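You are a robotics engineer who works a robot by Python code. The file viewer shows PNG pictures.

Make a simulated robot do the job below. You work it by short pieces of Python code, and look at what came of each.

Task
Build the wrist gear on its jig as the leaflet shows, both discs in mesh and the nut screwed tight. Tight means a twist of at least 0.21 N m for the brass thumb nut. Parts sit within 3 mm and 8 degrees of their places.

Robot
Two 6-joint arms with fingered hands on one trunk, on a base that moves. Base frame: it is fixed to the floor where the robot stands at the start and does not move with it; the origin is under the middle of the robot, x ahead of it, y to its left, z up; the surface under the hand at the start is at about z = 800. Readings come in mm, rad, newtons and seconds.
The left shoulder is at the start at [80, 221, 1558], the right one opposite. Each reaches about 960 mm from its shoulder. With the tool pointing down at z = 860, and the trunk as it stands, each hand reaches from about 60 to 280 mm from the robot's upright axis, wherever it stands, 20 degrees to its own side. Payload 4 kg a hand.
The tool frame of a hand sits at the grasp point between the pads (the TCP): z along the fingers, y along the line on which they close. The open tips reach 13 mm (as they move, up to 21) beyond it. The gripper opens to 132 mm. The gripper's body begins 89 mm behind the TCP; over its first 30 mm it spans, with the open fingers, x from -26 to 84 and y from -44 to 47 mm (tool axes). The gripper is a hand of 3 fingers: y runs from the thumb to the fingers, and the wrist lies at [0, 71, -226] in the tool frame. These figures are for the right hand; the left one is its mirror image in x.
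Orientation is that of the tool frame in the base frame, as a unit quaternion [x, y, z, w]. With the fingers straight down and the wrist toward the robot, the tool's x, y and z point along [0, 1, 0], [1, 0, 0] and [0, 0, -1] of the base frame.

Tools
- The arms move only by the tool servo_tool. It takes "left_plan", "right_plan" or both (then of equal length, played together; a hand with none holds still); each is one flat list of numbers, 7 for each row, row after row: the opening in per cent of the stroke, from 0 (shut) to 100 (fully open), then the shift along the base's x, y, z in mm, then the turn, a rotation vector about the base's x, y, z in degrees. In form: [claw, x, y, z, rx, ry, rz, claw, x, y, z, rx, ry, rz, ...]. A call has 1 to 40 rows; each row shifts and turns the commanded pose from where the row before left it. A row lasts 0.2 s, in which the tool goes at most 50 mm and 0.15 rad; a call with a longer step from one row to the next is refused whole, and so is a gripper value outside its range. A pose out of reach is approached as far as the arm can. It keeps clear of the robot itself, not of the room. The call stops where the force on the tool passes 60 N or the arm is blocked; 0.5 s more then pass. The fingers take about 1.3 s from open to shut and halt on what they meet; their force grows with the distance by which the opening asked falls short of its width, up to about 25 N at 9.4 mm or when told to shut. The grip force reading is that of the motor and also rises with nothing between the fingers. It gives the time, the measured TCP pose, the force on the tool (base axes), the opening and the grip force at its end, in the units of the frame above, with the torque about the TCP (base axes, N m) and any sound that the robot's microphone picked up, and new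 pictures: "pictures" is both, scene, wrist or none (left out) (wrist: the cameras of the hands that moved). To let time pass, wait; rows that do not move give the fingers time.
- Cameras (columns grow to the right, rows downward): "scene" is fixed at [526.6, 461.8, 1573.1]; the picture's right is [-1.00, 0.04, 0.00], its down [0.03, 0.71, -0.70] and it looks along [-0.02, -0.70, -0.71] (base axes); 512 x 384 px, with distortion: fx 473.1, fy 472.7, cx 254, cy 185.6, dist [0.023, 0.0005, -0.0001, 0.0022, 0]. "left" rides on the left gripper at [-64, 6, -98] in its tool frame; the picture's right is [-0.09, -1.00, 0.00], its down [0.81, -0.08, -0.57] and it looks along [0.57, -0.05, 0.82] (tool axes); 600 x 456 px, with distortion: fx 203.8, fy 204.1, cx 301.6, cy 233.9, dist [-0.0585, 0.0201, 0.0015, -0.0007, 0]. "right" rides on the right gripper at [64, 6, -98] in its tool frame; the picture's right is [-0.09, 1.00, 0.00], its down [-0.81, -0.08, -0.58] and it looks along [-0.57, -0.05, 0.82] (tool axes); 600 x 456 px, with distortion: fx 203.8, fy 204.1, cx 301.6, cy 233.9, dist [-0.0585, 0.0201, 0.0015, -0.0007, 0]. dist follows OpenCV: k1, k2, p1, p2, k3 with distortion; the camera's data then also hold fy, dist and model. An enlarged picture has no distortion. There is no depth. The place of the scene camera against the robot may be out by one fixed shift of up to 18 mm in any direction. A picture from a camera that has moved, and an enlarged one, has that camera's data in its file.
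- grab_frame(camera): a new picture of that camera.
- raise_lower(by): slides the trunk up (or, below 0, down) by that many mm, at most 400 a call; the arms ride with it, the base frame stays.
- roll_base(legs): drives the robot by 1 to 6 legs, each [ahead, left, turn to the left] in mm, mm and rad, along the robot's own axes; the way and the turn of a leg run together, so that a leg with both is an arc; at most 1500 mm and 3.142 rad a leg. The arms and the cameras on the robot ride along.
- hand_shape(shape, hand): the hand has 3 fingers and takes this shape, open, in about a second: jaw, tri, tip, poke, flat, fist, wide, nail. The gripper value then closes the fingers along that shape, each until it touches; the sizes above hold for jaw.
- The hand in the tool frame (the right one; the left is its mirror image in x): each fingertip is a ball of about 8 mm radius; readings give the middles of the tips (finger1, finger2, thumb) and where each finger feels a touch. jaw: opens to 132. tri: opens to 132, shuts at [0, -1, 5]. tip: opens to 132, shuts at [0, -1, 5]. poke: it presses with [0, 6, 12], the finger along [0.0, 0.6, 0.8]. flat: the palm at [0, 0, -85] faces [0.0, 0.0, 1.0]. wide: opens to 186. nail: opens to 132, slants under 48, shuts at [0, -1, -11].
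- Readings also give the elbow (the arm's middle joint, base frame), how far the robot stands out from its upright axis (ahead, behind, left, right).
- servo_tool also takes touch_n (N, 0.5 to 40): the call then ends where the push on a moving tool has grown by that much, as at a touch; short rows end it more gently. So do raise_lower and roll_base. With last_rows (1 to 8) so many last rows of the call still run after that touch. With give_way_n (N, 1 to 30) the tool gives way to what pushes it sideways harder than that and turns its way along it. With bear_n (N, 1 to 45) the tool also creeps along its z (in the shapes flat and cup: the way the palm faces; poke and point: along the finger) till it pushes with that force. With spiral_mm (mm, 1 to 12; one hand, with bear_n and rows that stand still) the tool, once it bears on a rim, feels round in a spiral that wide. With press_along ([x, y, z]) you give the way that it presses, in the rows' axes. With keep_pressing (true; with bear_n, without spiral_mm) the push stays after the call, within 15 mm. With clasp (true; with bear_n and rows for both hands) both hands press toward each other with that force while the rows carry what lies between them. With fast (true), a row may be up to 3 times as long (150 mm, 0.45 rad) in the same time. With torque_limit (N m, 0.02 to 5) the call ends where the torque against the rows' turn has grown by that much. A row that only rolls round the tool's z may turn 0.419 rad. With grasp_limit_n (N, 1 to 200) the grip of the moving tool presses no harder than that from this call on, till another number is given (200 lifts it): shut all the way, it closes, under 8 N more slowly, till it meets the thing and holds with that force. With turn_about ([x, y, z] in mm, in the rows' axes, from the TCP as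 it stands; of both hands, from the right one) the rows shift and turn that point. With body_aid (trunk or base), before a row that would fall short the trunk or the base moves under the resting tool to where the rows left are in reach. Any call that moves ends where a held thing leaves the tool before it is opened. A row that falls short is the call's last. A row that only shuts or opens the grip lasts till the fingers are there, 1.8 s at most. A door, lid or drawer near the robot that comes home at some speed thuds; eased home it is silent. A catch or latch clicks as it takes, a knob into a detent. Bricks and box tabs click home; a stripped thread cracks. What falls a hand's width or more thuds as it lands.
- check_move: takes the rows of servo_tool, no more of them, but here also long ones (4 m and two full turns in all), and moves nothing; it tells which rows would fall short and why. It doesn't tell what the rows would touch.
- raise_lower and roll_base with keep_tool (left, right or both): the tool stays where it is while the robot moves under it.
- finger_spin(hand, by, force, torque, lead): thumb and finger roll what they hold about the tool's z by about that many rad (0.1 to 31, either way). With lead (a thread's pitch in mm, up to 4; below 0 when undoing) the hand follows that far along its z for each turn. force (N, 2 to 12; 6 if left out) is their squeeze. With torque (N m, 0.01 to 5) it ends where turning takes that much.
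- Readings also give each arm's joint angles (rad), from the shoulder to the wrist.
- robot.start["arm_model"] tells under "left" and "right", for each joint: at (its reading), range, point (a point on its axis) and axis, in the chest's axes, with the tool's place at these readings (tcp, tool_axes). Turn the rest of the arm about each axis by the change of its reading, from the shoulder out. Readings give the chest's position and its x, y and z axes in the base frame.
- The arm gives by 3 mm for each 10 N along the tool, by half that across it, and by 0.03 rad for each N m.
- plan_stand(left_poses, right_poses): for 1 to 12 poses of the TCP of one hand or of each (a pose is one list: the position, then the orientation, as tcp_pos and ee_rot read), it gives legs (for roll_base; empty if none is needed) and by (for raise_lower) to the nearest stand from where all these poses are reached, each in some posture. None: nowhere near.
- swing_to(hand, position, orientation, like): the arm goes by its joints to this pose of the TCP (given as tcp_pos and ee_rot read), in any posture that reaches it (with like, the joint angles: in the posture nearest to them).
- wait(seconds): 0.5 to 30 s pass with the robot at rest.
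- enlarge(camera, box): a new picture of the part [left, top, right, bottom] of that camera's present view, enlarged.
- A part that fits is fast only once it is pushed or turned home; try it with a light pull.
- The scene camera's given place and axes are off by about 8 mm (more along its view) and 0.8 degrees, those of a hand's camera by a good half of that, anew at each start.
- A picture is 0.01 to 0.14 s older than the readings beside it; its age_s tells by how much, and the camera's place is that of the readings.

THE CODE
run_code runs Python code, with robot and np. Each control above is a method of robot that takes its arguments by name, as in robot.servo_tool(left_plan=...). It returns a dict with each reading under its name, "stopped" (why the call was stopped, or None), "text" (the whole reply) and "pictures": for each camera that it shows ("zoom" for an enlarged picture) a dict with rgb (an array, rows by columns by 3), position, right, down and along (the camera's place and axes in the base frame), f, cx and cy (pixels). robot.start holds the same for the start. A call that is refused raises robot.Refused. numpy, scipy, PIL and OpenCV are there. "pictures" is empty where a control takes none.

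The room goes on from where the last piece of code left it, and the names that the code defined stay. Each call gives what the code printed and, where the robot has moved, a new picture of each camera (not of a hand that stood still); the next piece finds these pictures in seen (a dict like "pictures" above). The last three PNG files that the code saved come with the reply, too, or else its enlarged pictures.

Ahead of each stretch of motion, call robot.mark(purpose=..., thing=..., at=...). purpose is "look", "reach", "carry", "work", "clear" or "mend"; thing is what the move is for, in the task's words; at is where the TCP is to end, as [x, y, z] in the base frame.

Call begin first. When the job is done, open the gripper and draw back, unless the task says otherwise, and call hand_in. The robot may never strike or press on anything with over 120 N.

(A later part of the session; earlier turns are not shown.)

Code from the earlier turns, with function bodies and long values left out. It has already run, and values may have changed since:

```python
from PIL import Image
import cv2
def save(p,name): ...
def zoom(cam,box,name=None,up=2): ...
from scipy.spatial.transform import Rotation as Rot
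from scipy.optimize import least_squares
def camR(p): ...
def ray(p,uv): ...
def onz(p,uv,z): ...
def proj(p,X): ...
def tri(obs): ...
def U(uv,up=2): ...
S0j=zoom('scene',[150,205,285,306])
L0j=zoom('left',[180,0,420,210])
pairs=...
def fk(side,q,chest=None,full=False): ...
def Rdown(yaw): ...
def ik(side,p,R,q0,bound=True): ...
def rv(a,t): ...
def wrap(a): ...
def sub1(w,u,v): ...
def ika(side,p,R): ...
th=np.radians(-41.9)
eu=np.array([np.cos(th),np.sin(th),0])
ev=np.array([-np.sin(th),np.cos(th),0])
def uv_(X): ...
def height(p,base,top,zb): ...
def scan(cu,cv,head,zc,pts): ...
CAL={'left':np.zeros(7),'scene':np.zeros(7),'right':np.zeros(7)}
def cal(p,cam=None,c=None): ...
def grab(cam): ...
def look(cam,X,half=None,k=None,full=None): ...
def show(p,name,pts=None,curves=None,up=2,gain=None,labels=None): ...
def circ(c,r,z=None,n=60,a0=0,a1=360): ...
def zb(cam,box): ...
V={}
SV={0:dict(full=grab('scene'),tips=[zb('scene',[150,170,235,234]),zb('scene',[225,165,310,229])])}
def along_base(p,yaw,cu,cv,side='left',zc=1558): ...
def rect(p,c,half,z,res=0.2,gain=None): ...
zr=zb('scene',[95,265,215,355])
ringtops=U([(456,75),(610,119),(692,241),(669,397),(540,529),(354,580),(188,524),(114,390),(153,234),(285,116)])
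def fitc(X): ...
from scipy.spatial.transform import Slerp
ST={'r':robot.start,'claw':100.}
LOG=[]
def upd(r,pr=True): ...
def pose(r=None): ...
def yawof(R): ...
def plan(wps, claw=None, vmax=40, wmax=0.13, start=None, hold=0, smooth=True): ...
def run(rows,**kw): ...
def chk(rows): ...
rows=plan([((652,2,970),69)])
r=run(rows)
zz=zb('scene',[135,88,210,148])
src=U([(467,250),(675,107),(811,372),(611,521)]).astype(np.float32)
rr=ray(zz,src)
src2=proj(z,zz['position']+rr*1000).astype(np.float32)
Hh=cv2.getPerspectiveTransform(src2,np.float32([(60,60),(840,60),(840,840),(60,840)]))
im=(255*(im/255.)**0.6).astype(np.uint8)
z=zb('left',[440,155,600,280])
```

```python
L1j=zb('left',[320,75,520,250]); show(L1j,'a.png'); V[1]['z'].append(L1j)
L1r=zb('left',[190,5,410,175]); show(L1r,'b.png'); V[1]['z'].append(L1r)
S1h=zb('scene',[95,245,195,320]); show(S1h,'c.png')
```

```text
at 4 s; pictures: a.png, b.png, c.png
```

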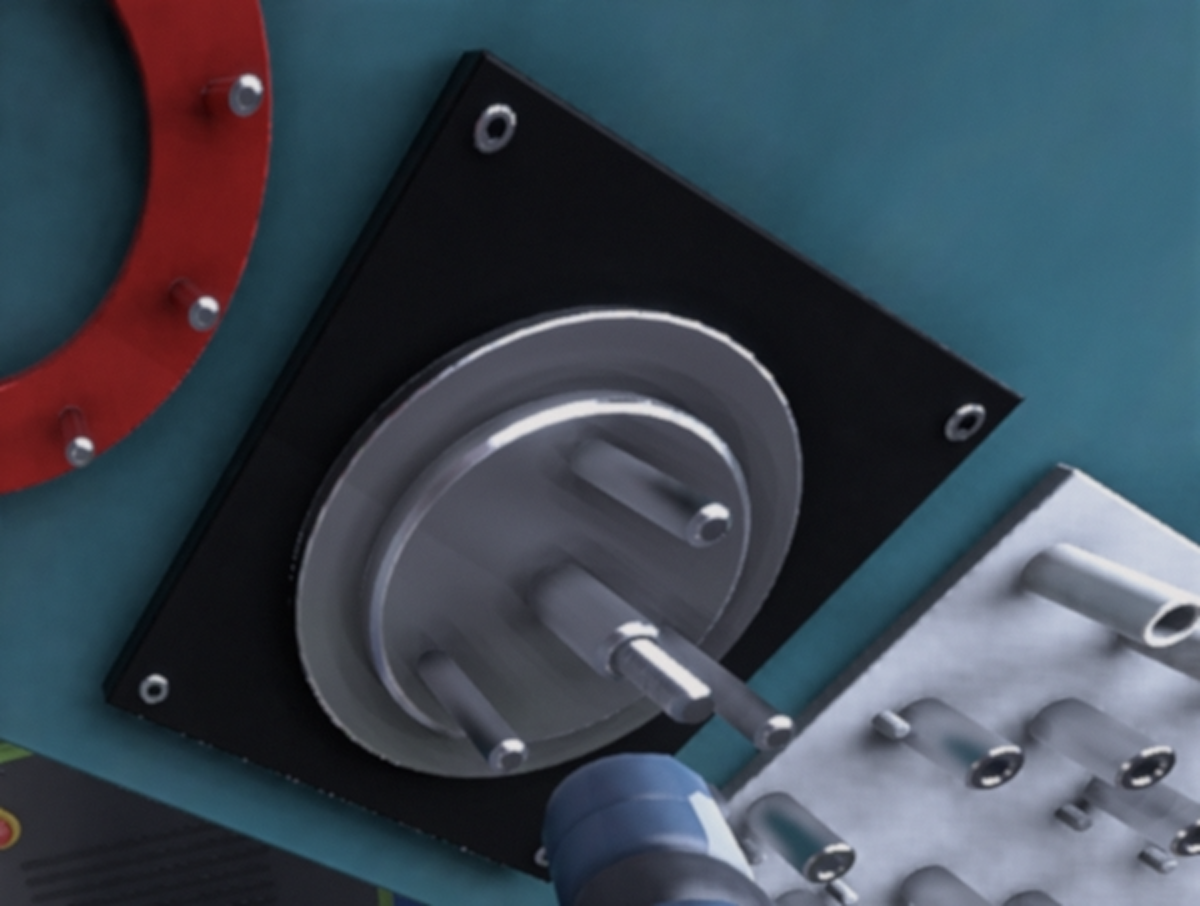

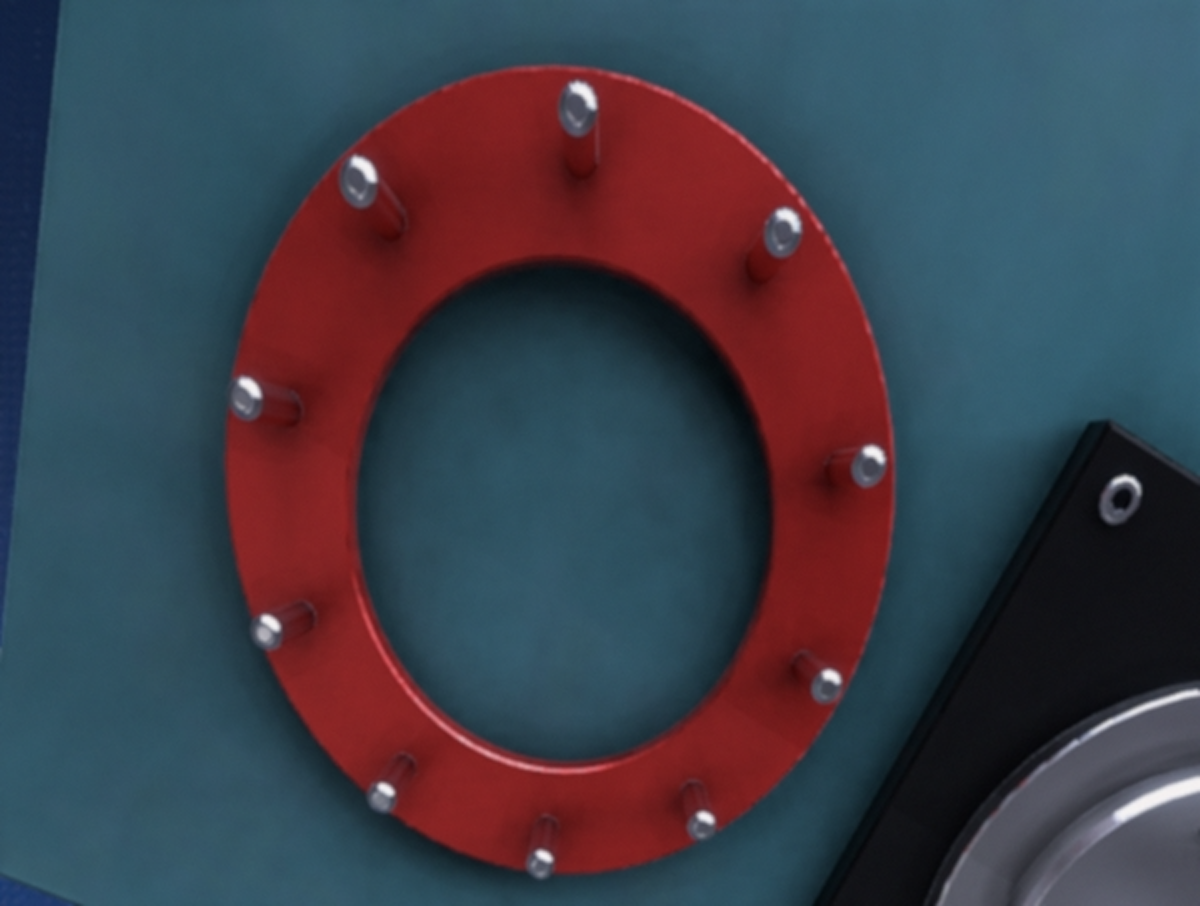

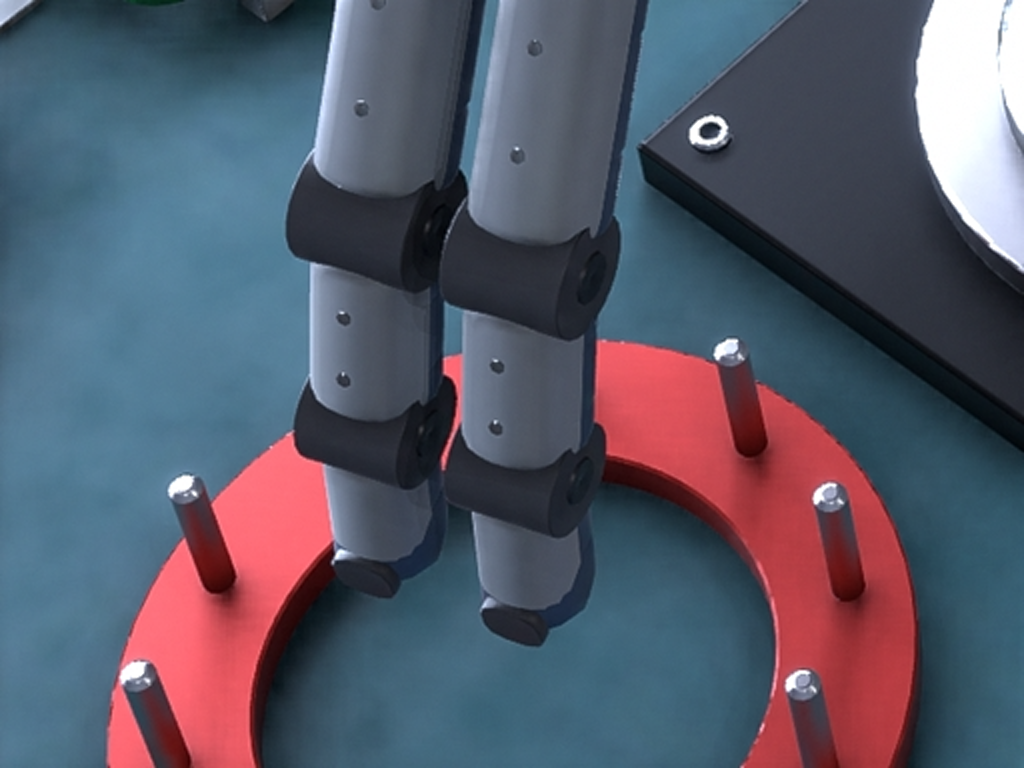

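```python
OBS=[] # (name, pic, uv, viewid)
for k,(a,b) in pairs.items():
    if k=='corner': continue
    OBS.append((k,S0j,U(a),'s'));OBS.append((k,L0j,U(b),0))
for k,a in dict(s_left=(495,128),s_top=(965,421),s_bot=(153,688),pinA=(712,526),pinB=(777,735),pinC=(510,759),shaft=(695,707),roller=(830,862)).items(): OBS.append((k,L1j,U(a),1))
zr['cam']='scene'
for i,a in enumerate(ringtops): OBS.append(('rp%d'%i,zr,a,'s'))
for i,a in enumerate([(871,466),(828,686),(702,826),(540,865),(381,798),(265,632),(243,397),(356,180),(577,107),(784,231)]): OBS.append(('rp%d'%i,L1r,U(a),1))
for k,a in dict(rp0=(129,746),rp1=(253,799),rp2=(328,890)).items(): OBS.append((k,L0j,U(a),0))
def BA(OBS,groups,sig=0.0006,vsig=(0.15,0.001),pr=True,fixed={},extra=None):
    names=sorted(set(o[0] for o in OBS)); views=sorted(set(o[3] for o in OBS if o[3]!='s'),key=str)
    X0=[]
    for n in names:
        ob=[(cal(o[1]),o[2]) for o in OBS if o[0]==n]; X0.append(tri(ob)[0])
    nv=len(views)
    # normalised observations
    data=[]
    for n,p,uv,v in OBS:
        R=Rot.from_matrix(camR(p)).as_matrix(); r=ray(p,uv)[0]@np.linalg.inv(camR(p)).T
        data.append((names.index(n),0 if p['cam']=='left' else 1,-1 if v=='s' else views.index(v),R,np.array(p['position'],float),r[:2]/r[2]))
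    ii=np.array([d[0] for d in data]);ci=np.array([d[1] for d in data]);vi=np.array([d[2] for d in data]);Rm=np.array([d[3] for d in data]);Pm=np.array([d[4] for d in data]);N=np.array([d[5] for d in data])
    def res(x):
        C=x[:14].reshape(2,7);D=np.r_[x[14:14+6*nv].reshape(nv,6),np.zeros((1,6))];X=x[14+6*nv:].reshape(-1,3)
        c=np.einsum('nij,ni->nj',Rm,X[ii]-Pm)-C[ci,3:6]-D[vi,3:]
        c=Rot.from_rotvec(C[ci,:3]+D[vi,:3]).inv().apply(c)
        e=(c[:,:2]/c[:,2:]*(1+C[ci,6:7])-N)/np.where(ci==0,sig,sig/4)[:,None]
        out=[e.ravel(),C[0,:3]/0.008,C[0,3:6]/3,[C[0,6]/0.004],C[1,:3]/0.012,C[1,3:6]/12,[C[1,6]/0.004],D[:-1,:3].ravel()/vsig[1],D[:-1,3:].ravel()/vsig[0]]
        for g in groups:
            zz=np.array([X[names.index(n),2] for n in g if n in names]); out.append((zz-zz.mean())/0.1)
        if extra: out.append(extra(dict(zip(names,X)),C))
        return np.concatenate(out)
    x0=np.r_[CAL['left'],CAL['scene'],np.zeros(6*nv),np.ravel(X0)]
    r=least_squares(res,x0,loss='soft_l1',f_scale=2,x_scale='jac')
    C=r.x[:14].reshape(2,7);X=dict(zip(names,r.x[14+6*nv:].reshape(-1,3)))
    sd=np.sqrt(np.diag(np.linalg.pinv(r.jac.T@r.jac)))
    e=res(r.x)[:2*len(OBS)].reshape(-1,2)
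    if pr:
        for j,nm in enumerate(['left','scene']): print(nm,'rot',np.degrees(C[j,:3]),'+-',np.degrees(sd[7*j:7*j+3]),'pos',C[j,3:6],'+-',sd[7*j+3:7*j+6],'f%',100*C[j,6])
        print('rms',np.sqrt((e**2).mean()),[(OBS[i][0],OBS[i][3],e[i].round(1).tolist()) for i in np.argsort(-np.abs(e).max(1))[:5]])
        D=r.x[14:14+6*nv].reshape(nv,6)
        for v,d in zip(views,D): print(' view',v,np.degrees(d[:3]),d[3:])
    return C,X
G=[['s_top','s_left','s_right','s_bot'],['pinA','pinB','pinC'],['rp%d'%i for i in range(10)]]
C,X=BA(OBS,G,sig=0.001)
for k,v in X.items(): print(k,v)
```

```text
left rot [-0.42  0.12  0.01] +- [0.16 0.22 0.3 ] pos [-0.82 -2.89 -2.17] +- [1.16 2.91 2.85] f% 0.5357246196333222
scene rot [ 0.59  0.52 -0.38] +- [0.13 0.27 0.26] pos [-6.65 -7.39 12.45] +- [3.23 3.06 9.32] f% -0.014691614634639244
rms 0.5993610967080002 [('roller', 's', [1.6, 0.2]), ('rp2', 0, [1.0, 1.5]), ('rp0', 's', [-0.3, -1.5]), ('pinA', 's', [-1.5, 0.5]), ('roller', 1, [1.5, -0.0])]
 view 0 [ 0.01  0.03 -0.07] [ 0.01 -0.02  0.02]
 view 1 [-0.01 -0.03  0.07] [-0.01  0.01 -0.02]
pinA [ 611.52 -128.41  879.2 ]
pinB [ 558.55 -147.8   879.19]
pinC [568.09 -92.55 879.21]
roller [ 472.76 -200.81  835.62]
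rp0 [699.54 -59.82 840.3 ]
rp1 [665.66 -47.06 840.35]
rp2 [645.84 -16.83 840.3 ]
rp3 [647.36  19.58 840.34]
rp4 [670.13  47.85 840.35]
rp5 [705.07  57.49 840.33]
rp6 [739.07  44.63 840.34]
rp7 [758.87  14.52 840.33]
rp8 [757.17 -21.7  840.33]
rp9 [734.51 -50.13 840.32]
s_bot [570.18 -22.47 815.32]
s_left [ 679.01 -112.98  815.33]
s_right [ 479.37 -131.59  815.33]
s_top [ 588.34 -221.35  815.34]
shaft [ 579.2  -122.82  890.74]
at 4 s; pictures: none, as the robot has not moved
```

```python
CAL['left']=C[0].copy();CAL['scene']=C[1].copy(); XF=X
D=150*eu+140*ev; leg=rv([0,0,1],-th/2)@D*(th/2)/np.sin(th/2); print(leg)
robot.mark(purpose='reach',thing='red ring',at=[646,4,972])
r=upd(robot.roll_base(legs=[[float(leg[0]),float(leg[1]),float(th)]],keep_tool='both')); print(r['text'])
```

```text
[194.45  78.86   0.  ]
t 10.2 stop None p [642.6  12.2 972. ] yaw 70.2 tilt [0.17 0.32] F [-0.1, 0.3, -0.7] T [0.0, 0.02, 0.0] open 131.9 g 0.0
time: 10.2
left_tcp_pos: [642.6, 12.2, 972.0]
left_ee_rot: [0.172, 0.985, 0.003, 0.001]
left_contact_force: [-0.1, 0.3, -0.7]
left_ft_torque: [0.0, 0.02, 0.0]
left_opening: 131.9
left_grasp_force: 0.0
left_shape: jaw
left_fingertips: [[-12.0, 73.7, 5.8], [11.7, 75.0, 5.0], [-0.5, -75.8, 3.4]]
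left_joint angles: [0.562, -0.321, 0.0, 2.025, 0.698, -1.798, 1.504]
left_elbow: [323.2, 130.7, 1190.4]
right_tcp_pos: [232.4, -619.9, 941.6]
right_ee_rot: [0.7, 0.714, 0.0, -0.001]
right_contact_force: [-0.7, 0.2, -0.3]
right_ft_torque: [0.02, -0.01, 0.03]
right_opening: 131.8
right_grasp_force: 0.0
right_shape: jaw
right_fingertips: [[12.0, 73.9, 5.0], [-12.2, 73.6, 4.8], [0.5, -74.5, 3.9]]
right_joint angles: [0.426, 0.166, 0.0, 1.438, -0.661, -1.857, -1.269]
right_elbow: [160.2, -302.9, 1193.6]
trunk travel left (down, up): [-811.0, 29.0]
robot x, y, heading: [200.4, 8.4, -0.715]
stands out: [548.0, 290.0, 426.0, 516.0]
chest position: [201.3, 2.3, 1557.7]
chest axes: [[0.7568, -0.6537, -0.0017], [0.6537, 0.7568, 0.0005], [0.001, -0.0015, 1.0]]
at 10 s; pictures: scene, right, left
```

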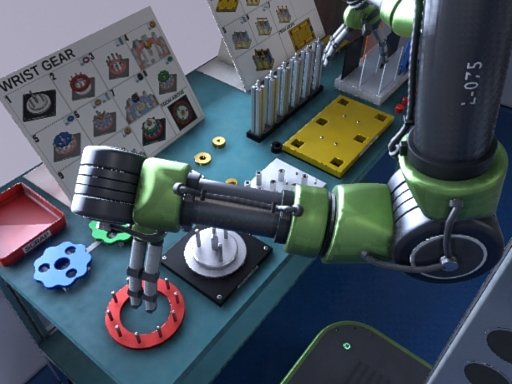

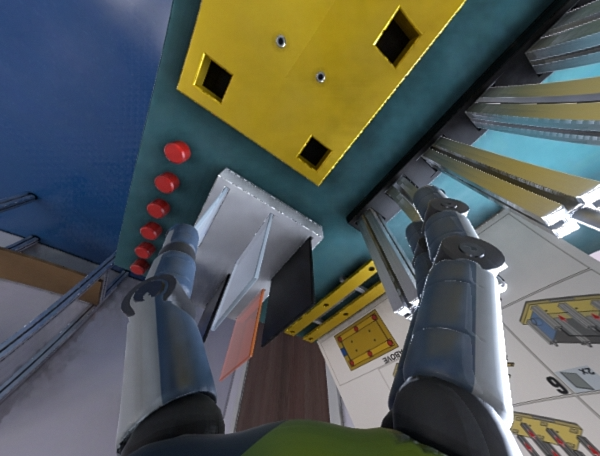

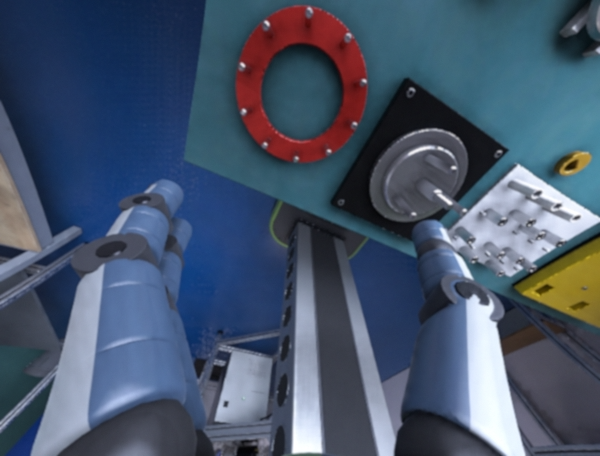

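```python
from scipy import ndimage as ndi
def best_pic(pics,X,margin_mm=6):
    best=None
    for p in pics:
        pc=cal(p); d=(np.array(X)-pc['position'])@pc['along']
        if d<=0: continue
        q=proj(pc,circ(X,margin_mm,n=9)); H,W=p['rgb'].shape[:2]
        if q.min()<0 or q[:,0].max()>W-1 or q[:,1].max()>H-1: continue
        if best is None or p['f']>best['f']: best=p
    return best
def findc(p,X,radii,search=2.5,res=None,arc=None,smooth=None):
    X=np.array(X,float); rmax=max(radii); res=res or max(0.05,rmax/80)
    half=rmax+search+1.5; im=rect(p,X,half,X[2],res).astype(np.float32); n=im.shape[0]
    g=np.sqrt(im+4); s=smooth or 1.2
    gx=ndi.gaussian_filter(g,(s,s,0),order=(1,0,0)); gy=ndi.gaussian_filter(g,(s,s,0),order=(0,1,0))
    t=np.radians(np.linspace(0,360,72,endpoint=False) if arc is None else np.linspace(arc[0],arc[1],60)); ct,st=np.cos(t),np.sin(t)
    def score(D):
        D=np.atleast_2d(D); tot=0
        for r in radii:
            ii=(n-1)/2-(D[:,0:1]+r*ct)/res; jj=(n-1)/2-(D[:,1:2]+r*st)/res
            rad=0;tan=0
            for c in range(3):
                a=ndi.map_coordinates(gx[...,c],[ii,jj],order=1);b=ndi.map_coordinates(gy[...,c],[ii,jj],order=1)
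                rad=rad+(a*ct+b*st)**2;tan=tan+(a*st-b*ct)**2
            tot=tot+((rad+1e-9)**0.25*rad/(rad+2*tan+1e-9)).mean(1)
        return tot
    gr=np.arange(-search,search+1e-6,2*res); D=np.stack(np.meshgrid(gr,gr,indexing='ij'),-1).reshape(-1,2); sc=score(D); d=D[np.argmax(sc)]
    gr=np.arange(-2*res,2*res+1e-6,res/3); D=d+np.stack(np.meshgrid(gr,gr,indexing='ij'),-1).reshape(-1,2); sc=score(D); d=D[np.argmax(sc)]
    Y=X+np.r_[d,0]
    return Y,proj(cal(p),Y)[0],sc.max()
def tile(p,Y,radii,half=None,size=200,txt='',gain=0.8,mark=None):
    half=half or max(radii)*1.5+2; res=2*half/size
    im=rect(p,Y,half+1e-6,Y[2],res,gain)[:size,:size].copy(); c=(size-1)/2
    for r in radii:
        for a in range(0,360,30): cv2.ellipse(im,(int(c*16),int(c*16)),(int(r/res*16),int(r/res*16)),0,a,a+12,(0,255,0),1,cv2.LINE_AA,4)
    cv2.drawMarker(im,(int(c+.5),int(c+.5)),(255,0,255),cv2.MARKER_CROSS,5,1)
    cv2.putText(im,txt,(2,12),cv2.FONT_HERSHEY_SIMPLEX,0.42,(255,255,0),1,cv2.LINE_AA)
    return im
def montage(ts,name,cols=6):
    ts=list(ts); cols=min(cols,len(ts))
    while len(ts)%cols: ts.append(np.zeros_like(ts[0]))
    Image.fromarray(np.vstack([np.hstack(ts[i:i+cols]) for i in range(0,len(ts),cols)])).save(name)
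def visible(full,X,m=15):
    pc=cal(full); 
    if (np.array(X)-pc['position'])@pc['along']<=20: return False
    uv=proj(pc,X)[0];H,W=full['rgb'].shape[:2]; return m<uv[0]<W-m and m<uv[1]<H-m
fl=grab('left'); V[2]=dict(full=fl,st=ST['r'],z=[])
ts=[]
for k,Xk in XF.items():
    z=look('left',Xk,k=6,full=fl); V[2]['z'].append(z)
    rad={'rp':[1.4,3],'pi':[2,4],'s_':[2,4],'sh':[3.2],'ro':[3.4,7]}[k[:2]]
    ts.append(tile(z,Xk,rad,half=9,txt=k))
montage(ts,'a.png')
fs=grab('scene'); SV[2]=dict(full=fs,nut=zb('scene',[185,125,240,170]),bcam=zb('scene',[258,134,293,160]))
show(SV[2]['nut'],'b.png')
```

```text
at 10 s; pictures: a.png, b.png
```

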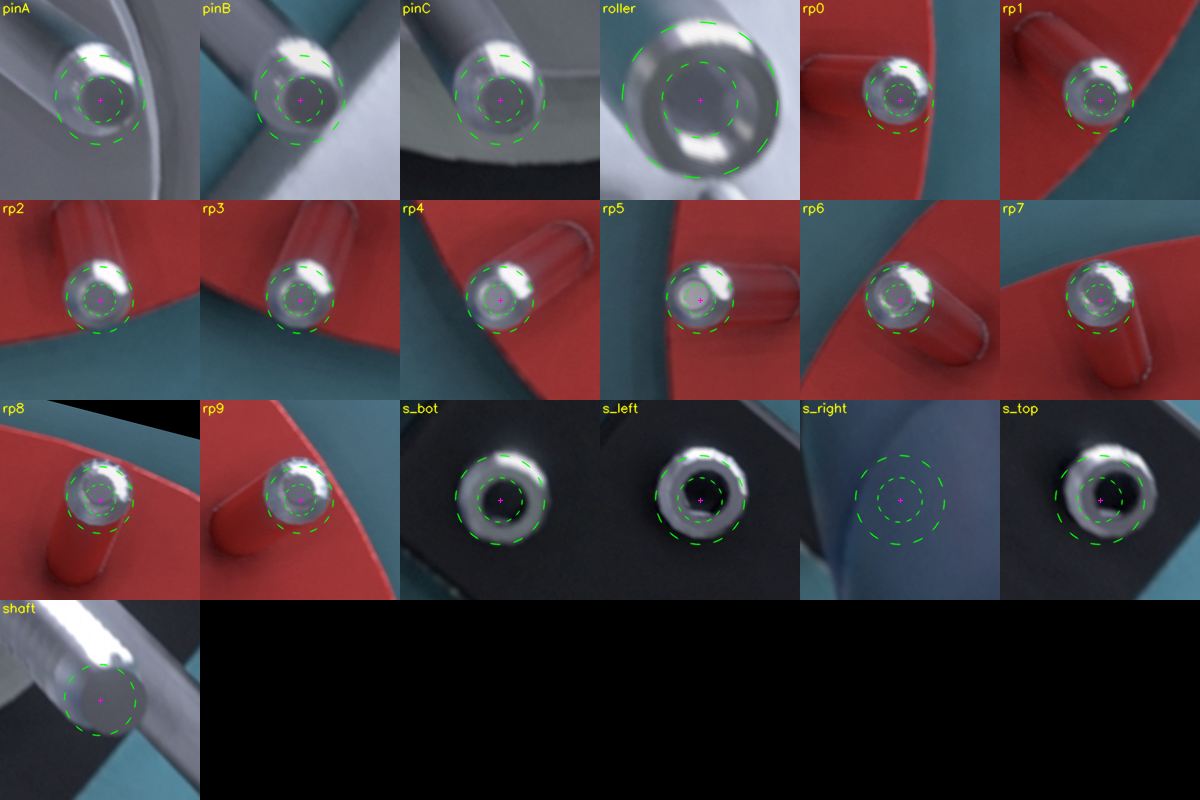

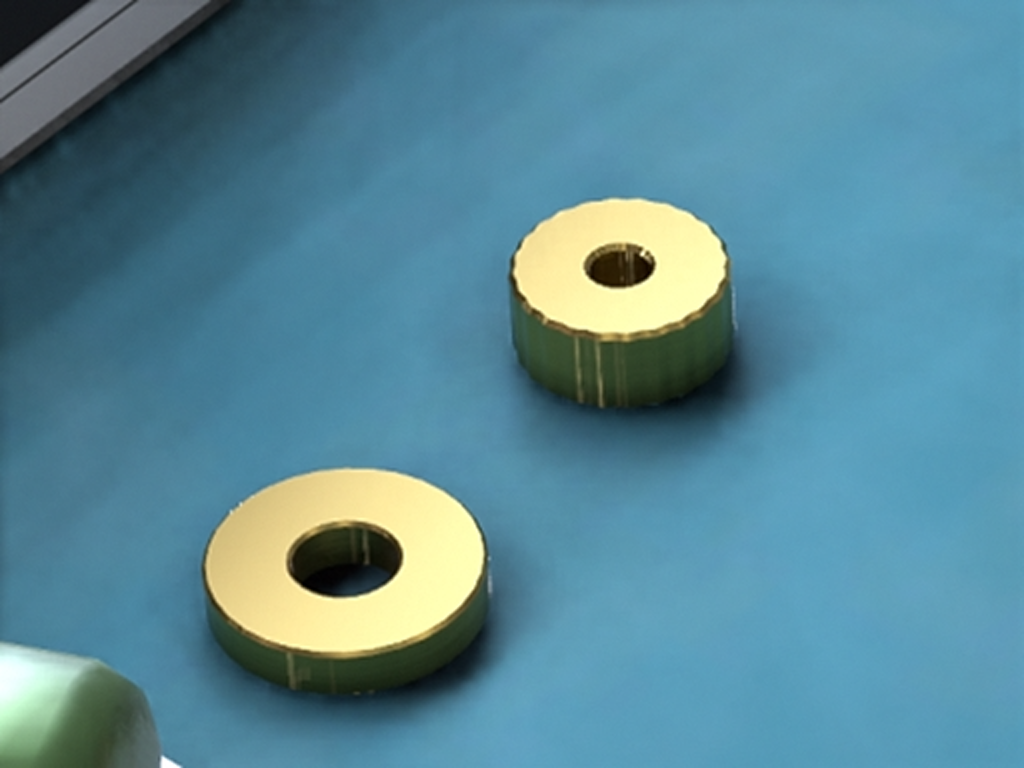

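```python
robot.mark(purpose='reach',thing='red ring',at=[702,-1,865])
r=upd(robot.hand_shape(shape='wide',hand='left')); print(r['left_fingertips']); ST['claw']=100.
rows=plan([((702.3,-1.2,900),69.3,84),((702.3,-1.2,865),69.3,84)],vmax=25)
r=run(rows); print(r['left_fingertips'],r['left_joint angles'],r['chest position'])
```

```text
t 11.1 stop None p [642.5  12.4 972.1] yaw 70.1 tilt [0.06 0.34] F [0.1, 0.2, -0.5] T [0.0, 0.0, 0.02] open 185.8 g 0.1
[[-11.1, 100.1, -11.5], [11.8, 100.7, -11.4], [0.5, -103.0, -14.3]]
t 14.0 stop None p [702.8  -1.6 863.3] yaw 69.2 tilt [-0.13 -0.09] F [-0.4, 0.5, -0.4] T [0.02, -0.01, 0.02] open 155.5 g 0.1
    {"left joints allow a turn about the tool's z of": [0.873, -1.396]}
[[-12.4, 85.6, -2.2], [11.9, 86.7, -2.6], [0.2, -87.3, -2.5]] [0.546, -0.119, 0.0, 1.529, 0.684, -1.573, 1.316] [201.5, 2.6, 1557.7]
at 14 s; pictures: scene, left
```

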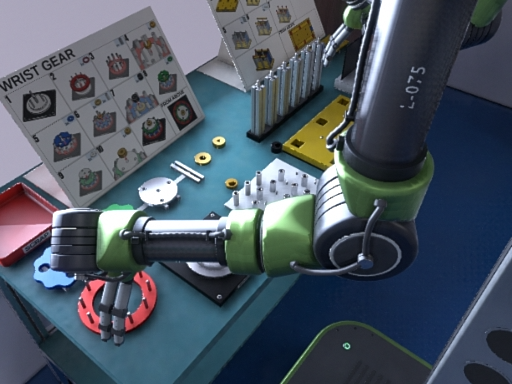

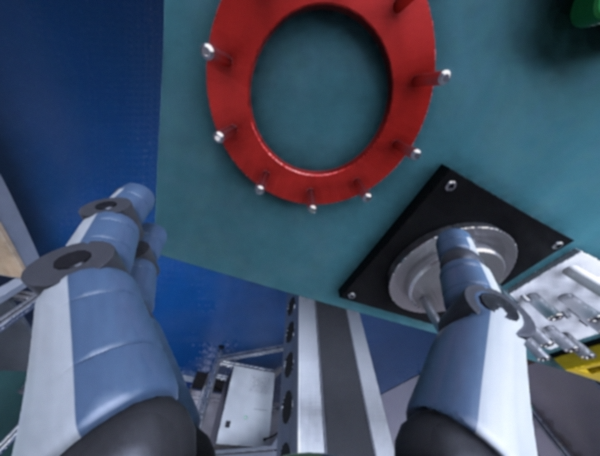

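```python
def mapz(p,Pn,z):
    Cc=cal(p)['position']; return Cc+(Pn-Cc)*((z-Cc[2])/(Pn[:,2]-Cc[2]))[:,None]
def norm_r(radii): return [(r,0,None) if np.isscalar(r) else (tuple(r)+(None,))[:3] for r in radii]
def curves_of(p,X,radii,n=72):
    out=[]; Cc=cal(p)['position']; az=np.degrees(np.arctan2(Cc[1]-X[1],Cc[0]-X[0]))
    for r,dz,arc in norm_r(radii):
        if arc is None: t=np.radians(np.linspace(0,360,n,endpoint=False))
        elif arc=='near': t=np.radians(az+np.linspace(-85,85,n//2))
        elif arc=='far': t=np.radians(az+180+np.linspace(-85,85,n//2))
        else: t=np.radians(np.linspace(arc[0],arc[1],n//2))
        Pn=np.c_[X[0]+r*np.cos(t),X[1]+r*np.sin(t),np.full(len(t),X[2]+dz)]
        out.append((mapz(p,Pn,X[2])[:,:2]-X[:2],np.cos(t),np.sin(t)))
    return out
def findc(p,X,radii,search=2.0,res=None,smooth=1.2):
    X=np.array(X,float); cs=curves_of(p,X,radii); rmax=max(np.abs(c[0]).max() for c in cs); res=res or max(0.07,rmax/120)
    half=rmax+search+1.5; im=rect(p,X,half,X[2],res).astype(np.float32); n=im.shape[0]
    g=np.sqrt(im+4); s=smooth
    gx=ndi.gaussian_filter(g,(s,s,0),order=(1,0,0)); gy=ndi.gaussian_filter(g,(s,s,0),order=(0,1,0))
    Jxx=(gx*gx).sum(2);Jyy=(gy*gy).sum(2);Jxy=(gx*gy).sum(2)
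    Q=np.vstack([c[0] for c in cs]);ct=np.concatenate([c[1] for c in cs]);st=np.concatenate([c[2] for c in cs])
    def score(D):
        ii=(n-1)/2-(D[:,0:1]+Q[:,0])/res; jj=(n-1)/2-(D[:,1:2]+Q[:,1])/res
        a,b,c=[ndi.map_coordinates(J,[ii,jj],order=1) for J in (Jxx,Jyy,Jxy)]
        rad=np.maximum(a*ct*ct+b*st*st+2*c*ct*st,0); tan=np.maximum(a+b-rad,0)
        return ((rad+1e-9)**0.25*rad/(rad+3*tan+1e-9)).mean(1)
    gr=np.arange(-search,search+1e-6,1.5*res); D=np.stack(np.meshgrid(gr,gr,indexing='ij'),-1).reshape(-1,2); sc=score(D); d=D[np.argmax(sc)]
    gr=np.arange(-2*res,2*res+1e-6,res/3); D=d+np.stack(np.meshgrid(gr,gr,indexing='ij'),-1).reshape(-1,2); sc=score(D); d=D[np.argmax(sc)]
    Y=X+np.r_[d,0]
    return Y,proj(cal(p),Y)[0],sc.max()
def tile(p,Y,radii,half=None,size=200,txt='',gain=0.8):
    Y=np.array(Y,float); cs=curves_of(p,Y,radii); half=half or max(np.abs(c[0]).max() for c in cs)*1.3+1.5; res=2*half/size
    im=rect(p,Y,half+1e-6,Y[2],res,gain)[:size,:size].copy(); c=(size-1)/2
    for Q,_,_ in cs:
        q=np.c_[c-Q[:,1]/res,c-Q[:,0]/res]
        for i in range(0,len(q)-2,6): cv2.polylines(im,[np.round(q[i:i+3]*16).astype(np.int32)],False,(0,255,0),1,cv2.LINE_AA,4)
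    cv2.drawMarker(im,(int(c+.5),int(c+.5)),(255,0,255),cv2.MARKER_CROSS,5,1)
    cv2.putText(im,txt,(2,12),cv2.FONT_HERSHEY_SIMPLEX,0.42,(255,255,0),1,cv2.LINE_AA)
    return im
MOD={'rp':[1.4,(3,-1.6)],'pi':[2,(4,-2)],'s_':[2.1,3.7],'sh':[3.2],'ro':[4.0,6.2,(7,-0.8)]}
fl=grab('left'); V[3]=dict(full=fl,st=ST['r'],z=[look('left',Xk,k=6,full=fl) for k,Xk in XF.items() if visible(fl,Xk)])
fs=grab('scene'); SV[3]=dict(full=fs,z=[zb('scene',[x,y,x+72,y+54]) for x,y in [(222,155),(262,155),(222,178),(125,165),(160,150)]])
show(zb('scene',[218,150,330,234]),'c.png')
ts=[];NEW=[]
for v in (0,1,2,3):
    for k,Xk in XF.items():
        p=best_pic(V[v]['z'],Xk,7)
        if p is None: continue
        Y,uv,sc=findc(p,Xk,MOD[k[:2]],search=1.5); NEW.append((k,p,uv,v)); ts.append(tile(p,Y,MOD[k[:2]],half=8,size=130,txt='%d %s %d'%(len(NEW)-1,k,v)))
montage(ts,'a.png',10)
```

```text
at 14 s; pictures: c.png, a.png
```

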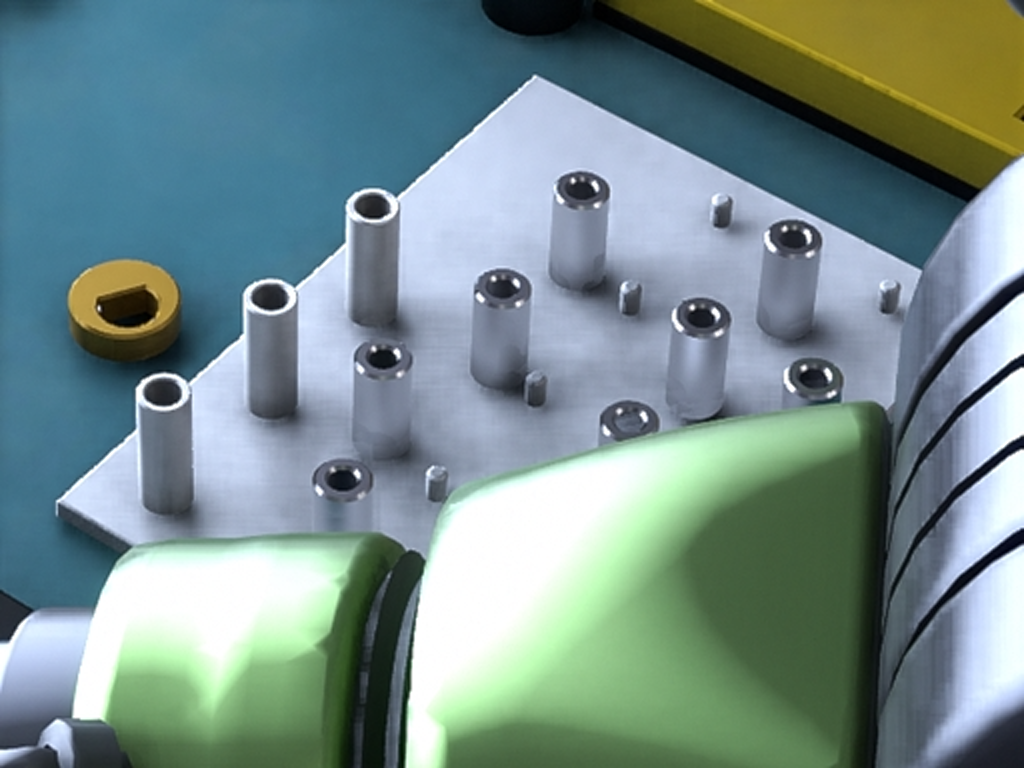

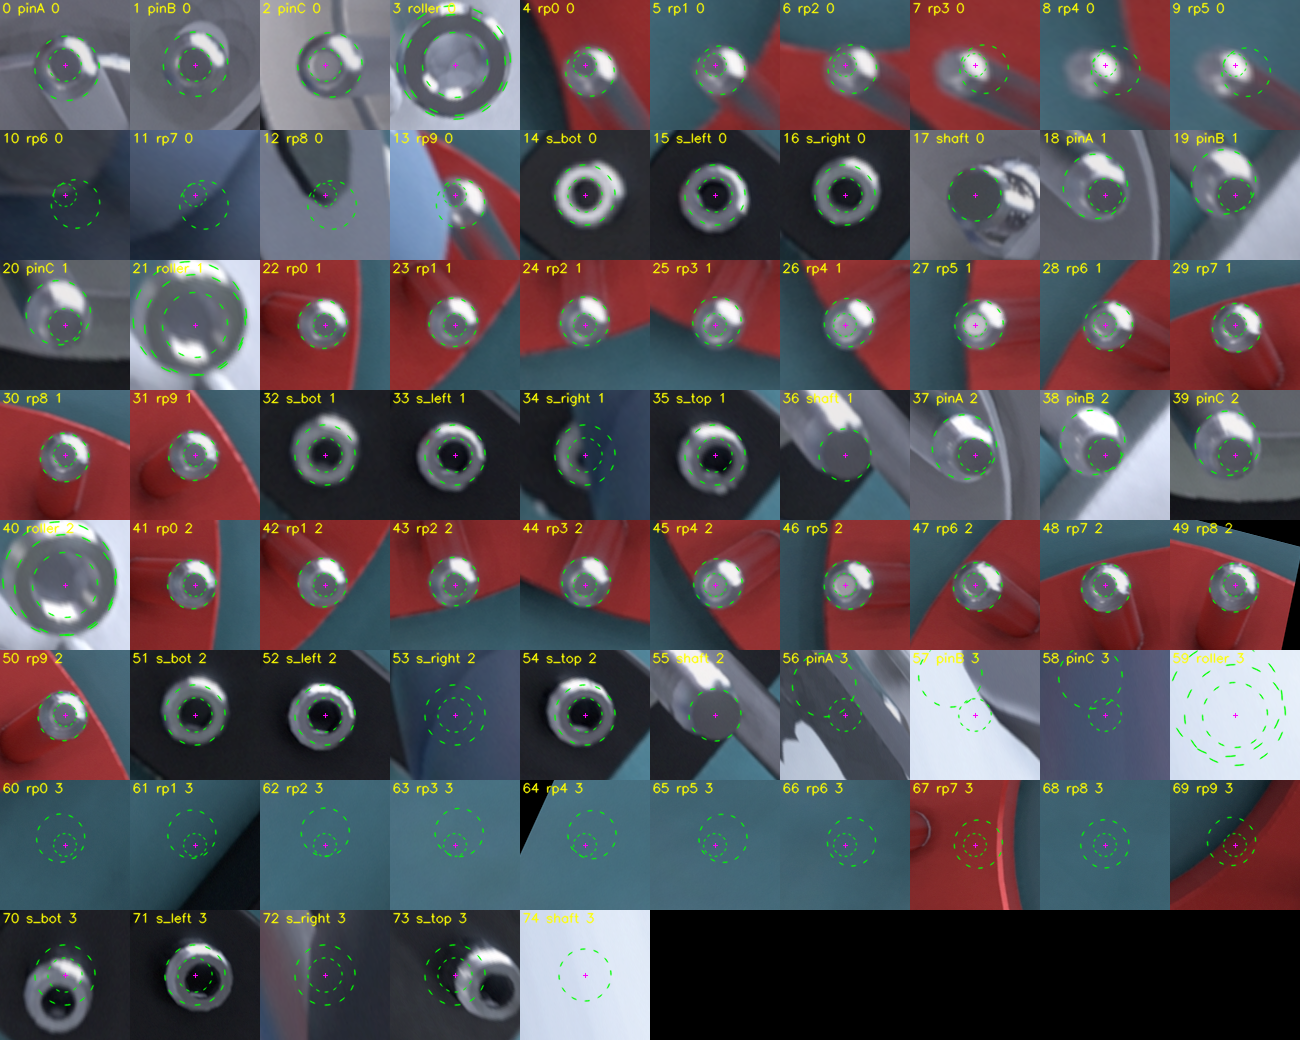

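```python
fl=grab('left');fs=grab('scene')
show(zb('scene',[20,230,200,365]),'a.png')
show(zb('left',[170,0,470,228]),'b.png')
show(zb('left',[330,150,600,355]),'c.png')
for l in LOG[-2:]: print(l['text'][:400])
```

```text
time: 11.1
left_tcp_pos: [642.5, 12.4, 972.1]
left_ee_rot: [0.173, 0.985, 0.003, 0.0]
left_contact_force: [0.1, 0.2, -0.5]
left_ft_torque: [0.0, 0.0, 0.02]
left_opening: 185.8
left_grasp_force: 0.1
left_shape: wide
left_fingertips: [[-11.1, 100.1, -11.5], [11.8, 100.7, -11.4], [0.5, -103.0, -14.3]]
left_joint angles: [0.562, -0.319, 0.0, 2.025, 0.698, -1.798, 1.504]
left_elbow: [323.2, 130.7, 1190
time: 14.0
left_tcp_pos: [702.8, -1.6, 863.3]
left_ee_rot: [0.181, 0.984, -0.001, -0.001]
left_contact_force: [-0.4, 0.5, -0.4]
left_ft_torque: [0.02, -0.01, 0.02]
left_opening: 155.5
left_grasp_force: 0.1
left_shape: wide
left_fingertips: [[-12.4, 85.6, -2.2], [11.9, 86.7, -2.6], [0.2, -87.3, -2.5]]
left_joint angles: [0.546, -0.119, 0.0, 1.529, 0.684, -1.573, 1.316]
left_elbow: [399.3, 122.9, 11
at 14 s; pictures: a.png, b.png, c.png
```

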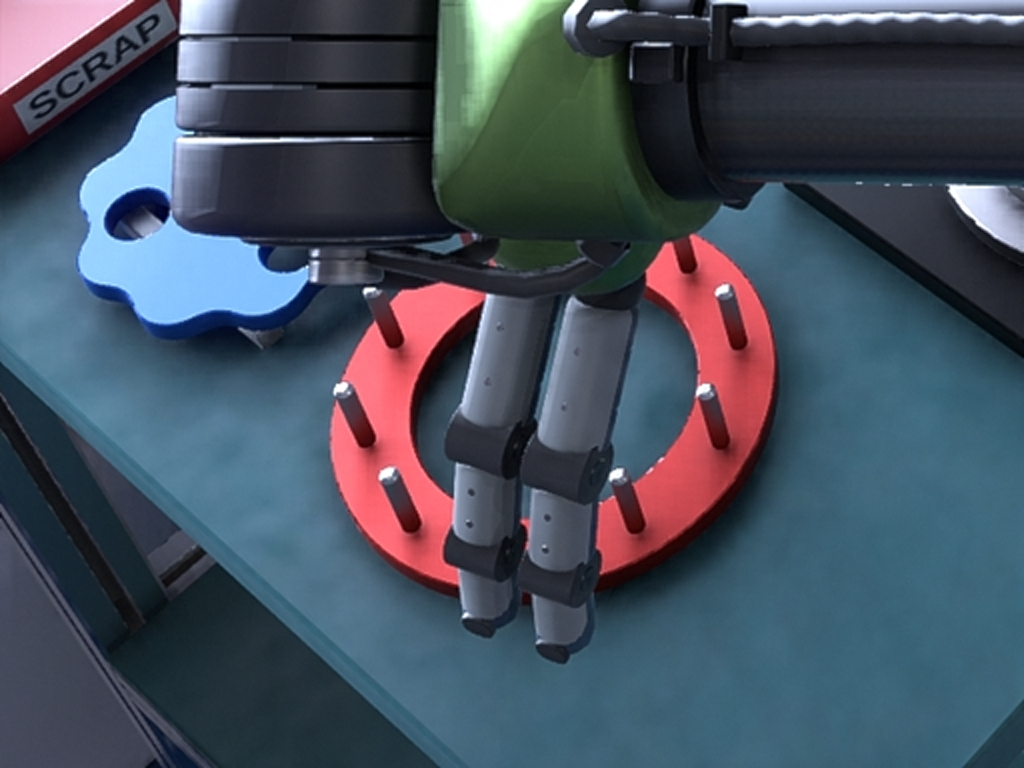

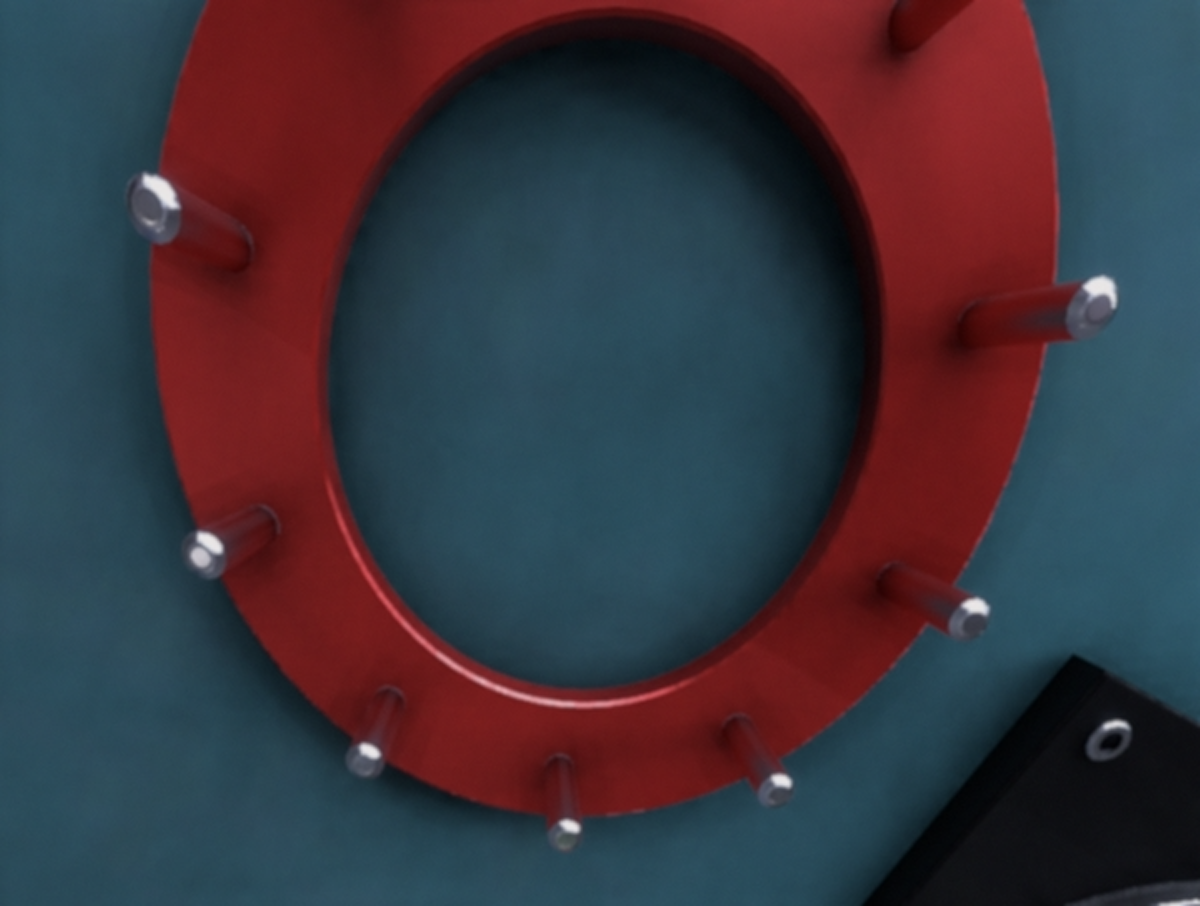

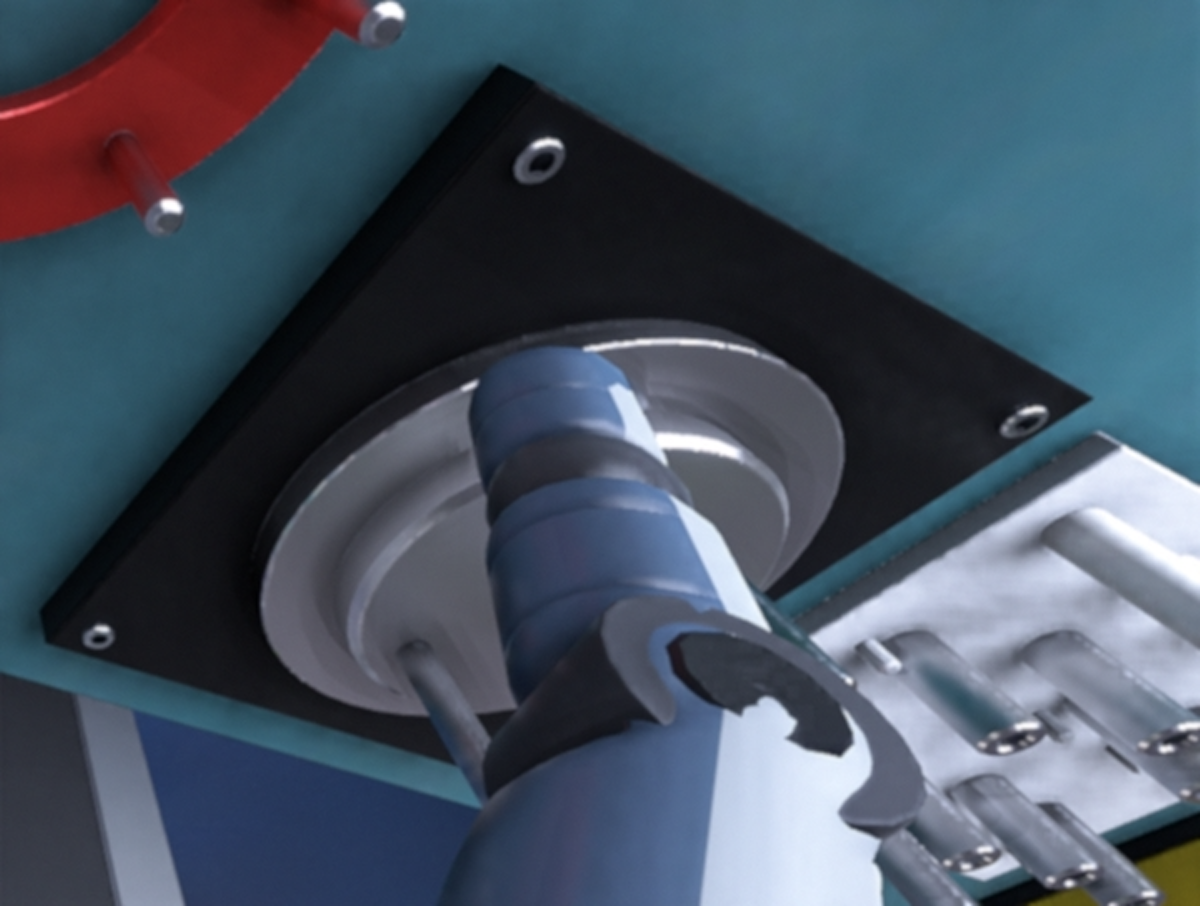

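```python
Lb=zb('left',[170,0,470,228]); Sa=zb('scene',[20,230,200,365])
bad={7,8,9,10,11,12,13,34,53}|set(range(56,75))
OB2=[o for i,o in enumerate(NEW) if i not in bad]
ts=[]
def addobs(k,p,X,v,mod,search=1.5,half=8):
    Y,uv,sc=findc(p,X,mod,search=search); ts.append(tile(p,Y,mod,half=half,size=130,txt='%d %s %s'%(len(OB2),k,v))); OB2.append((k,p,uv,v)); return Y
q=onz(cal(Lb),U([(1098,308),(973,622),(777,791),(565,835),(364,762),(201,557),(148,205)]),840.3); print(q,fitc(q))
for i,x in enumerate(q): addobs('rq%d'%i,look('left',x,k=6,full=fl),x,3,MOD['rp'])
for k in ('s_left','s_bot','s_top'): addobs(k,look('left',XF[k],k=6,full=fl),XF[k],3,MOD['s_'],search=5)
for i in (1,2,3,5,6): addobs('rq%d'%i,look('scene',q[i],k=7,full=fs),q[i],'s',MOD['rp'],search=3)
for k in ('s_left','s_bot','s_top','s_right','pinA','pinB','pinC','shaft','roller'): addobs(k,S0j,XF[k],'s',MOD[k[:2]])
for i in range(10): addobs('rp%d'%i,zr,XF['rp%d'%i],'s',MOD['rp'])
montage(ts,'a.png',9)
```

```text
[[754.64 -88.45 840.3 ]
 [719.69 -75.66 840.3 ]
 [699.43 -44.71 840.3 ]
 [700.94  -7.59 840.3 ]
 [723.41  21.51 840.3 ]
 [758.91  32.02 840.3 ]
 [794.07  19.24 840.3 ]] (array([757.32, -28.35]), np.float64(60.23741055173894), array([-0.08,  0.21, -0.08, -0.15,  0.06,  0.15, -0.11]))
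at 14 s; pictures: a.png
```

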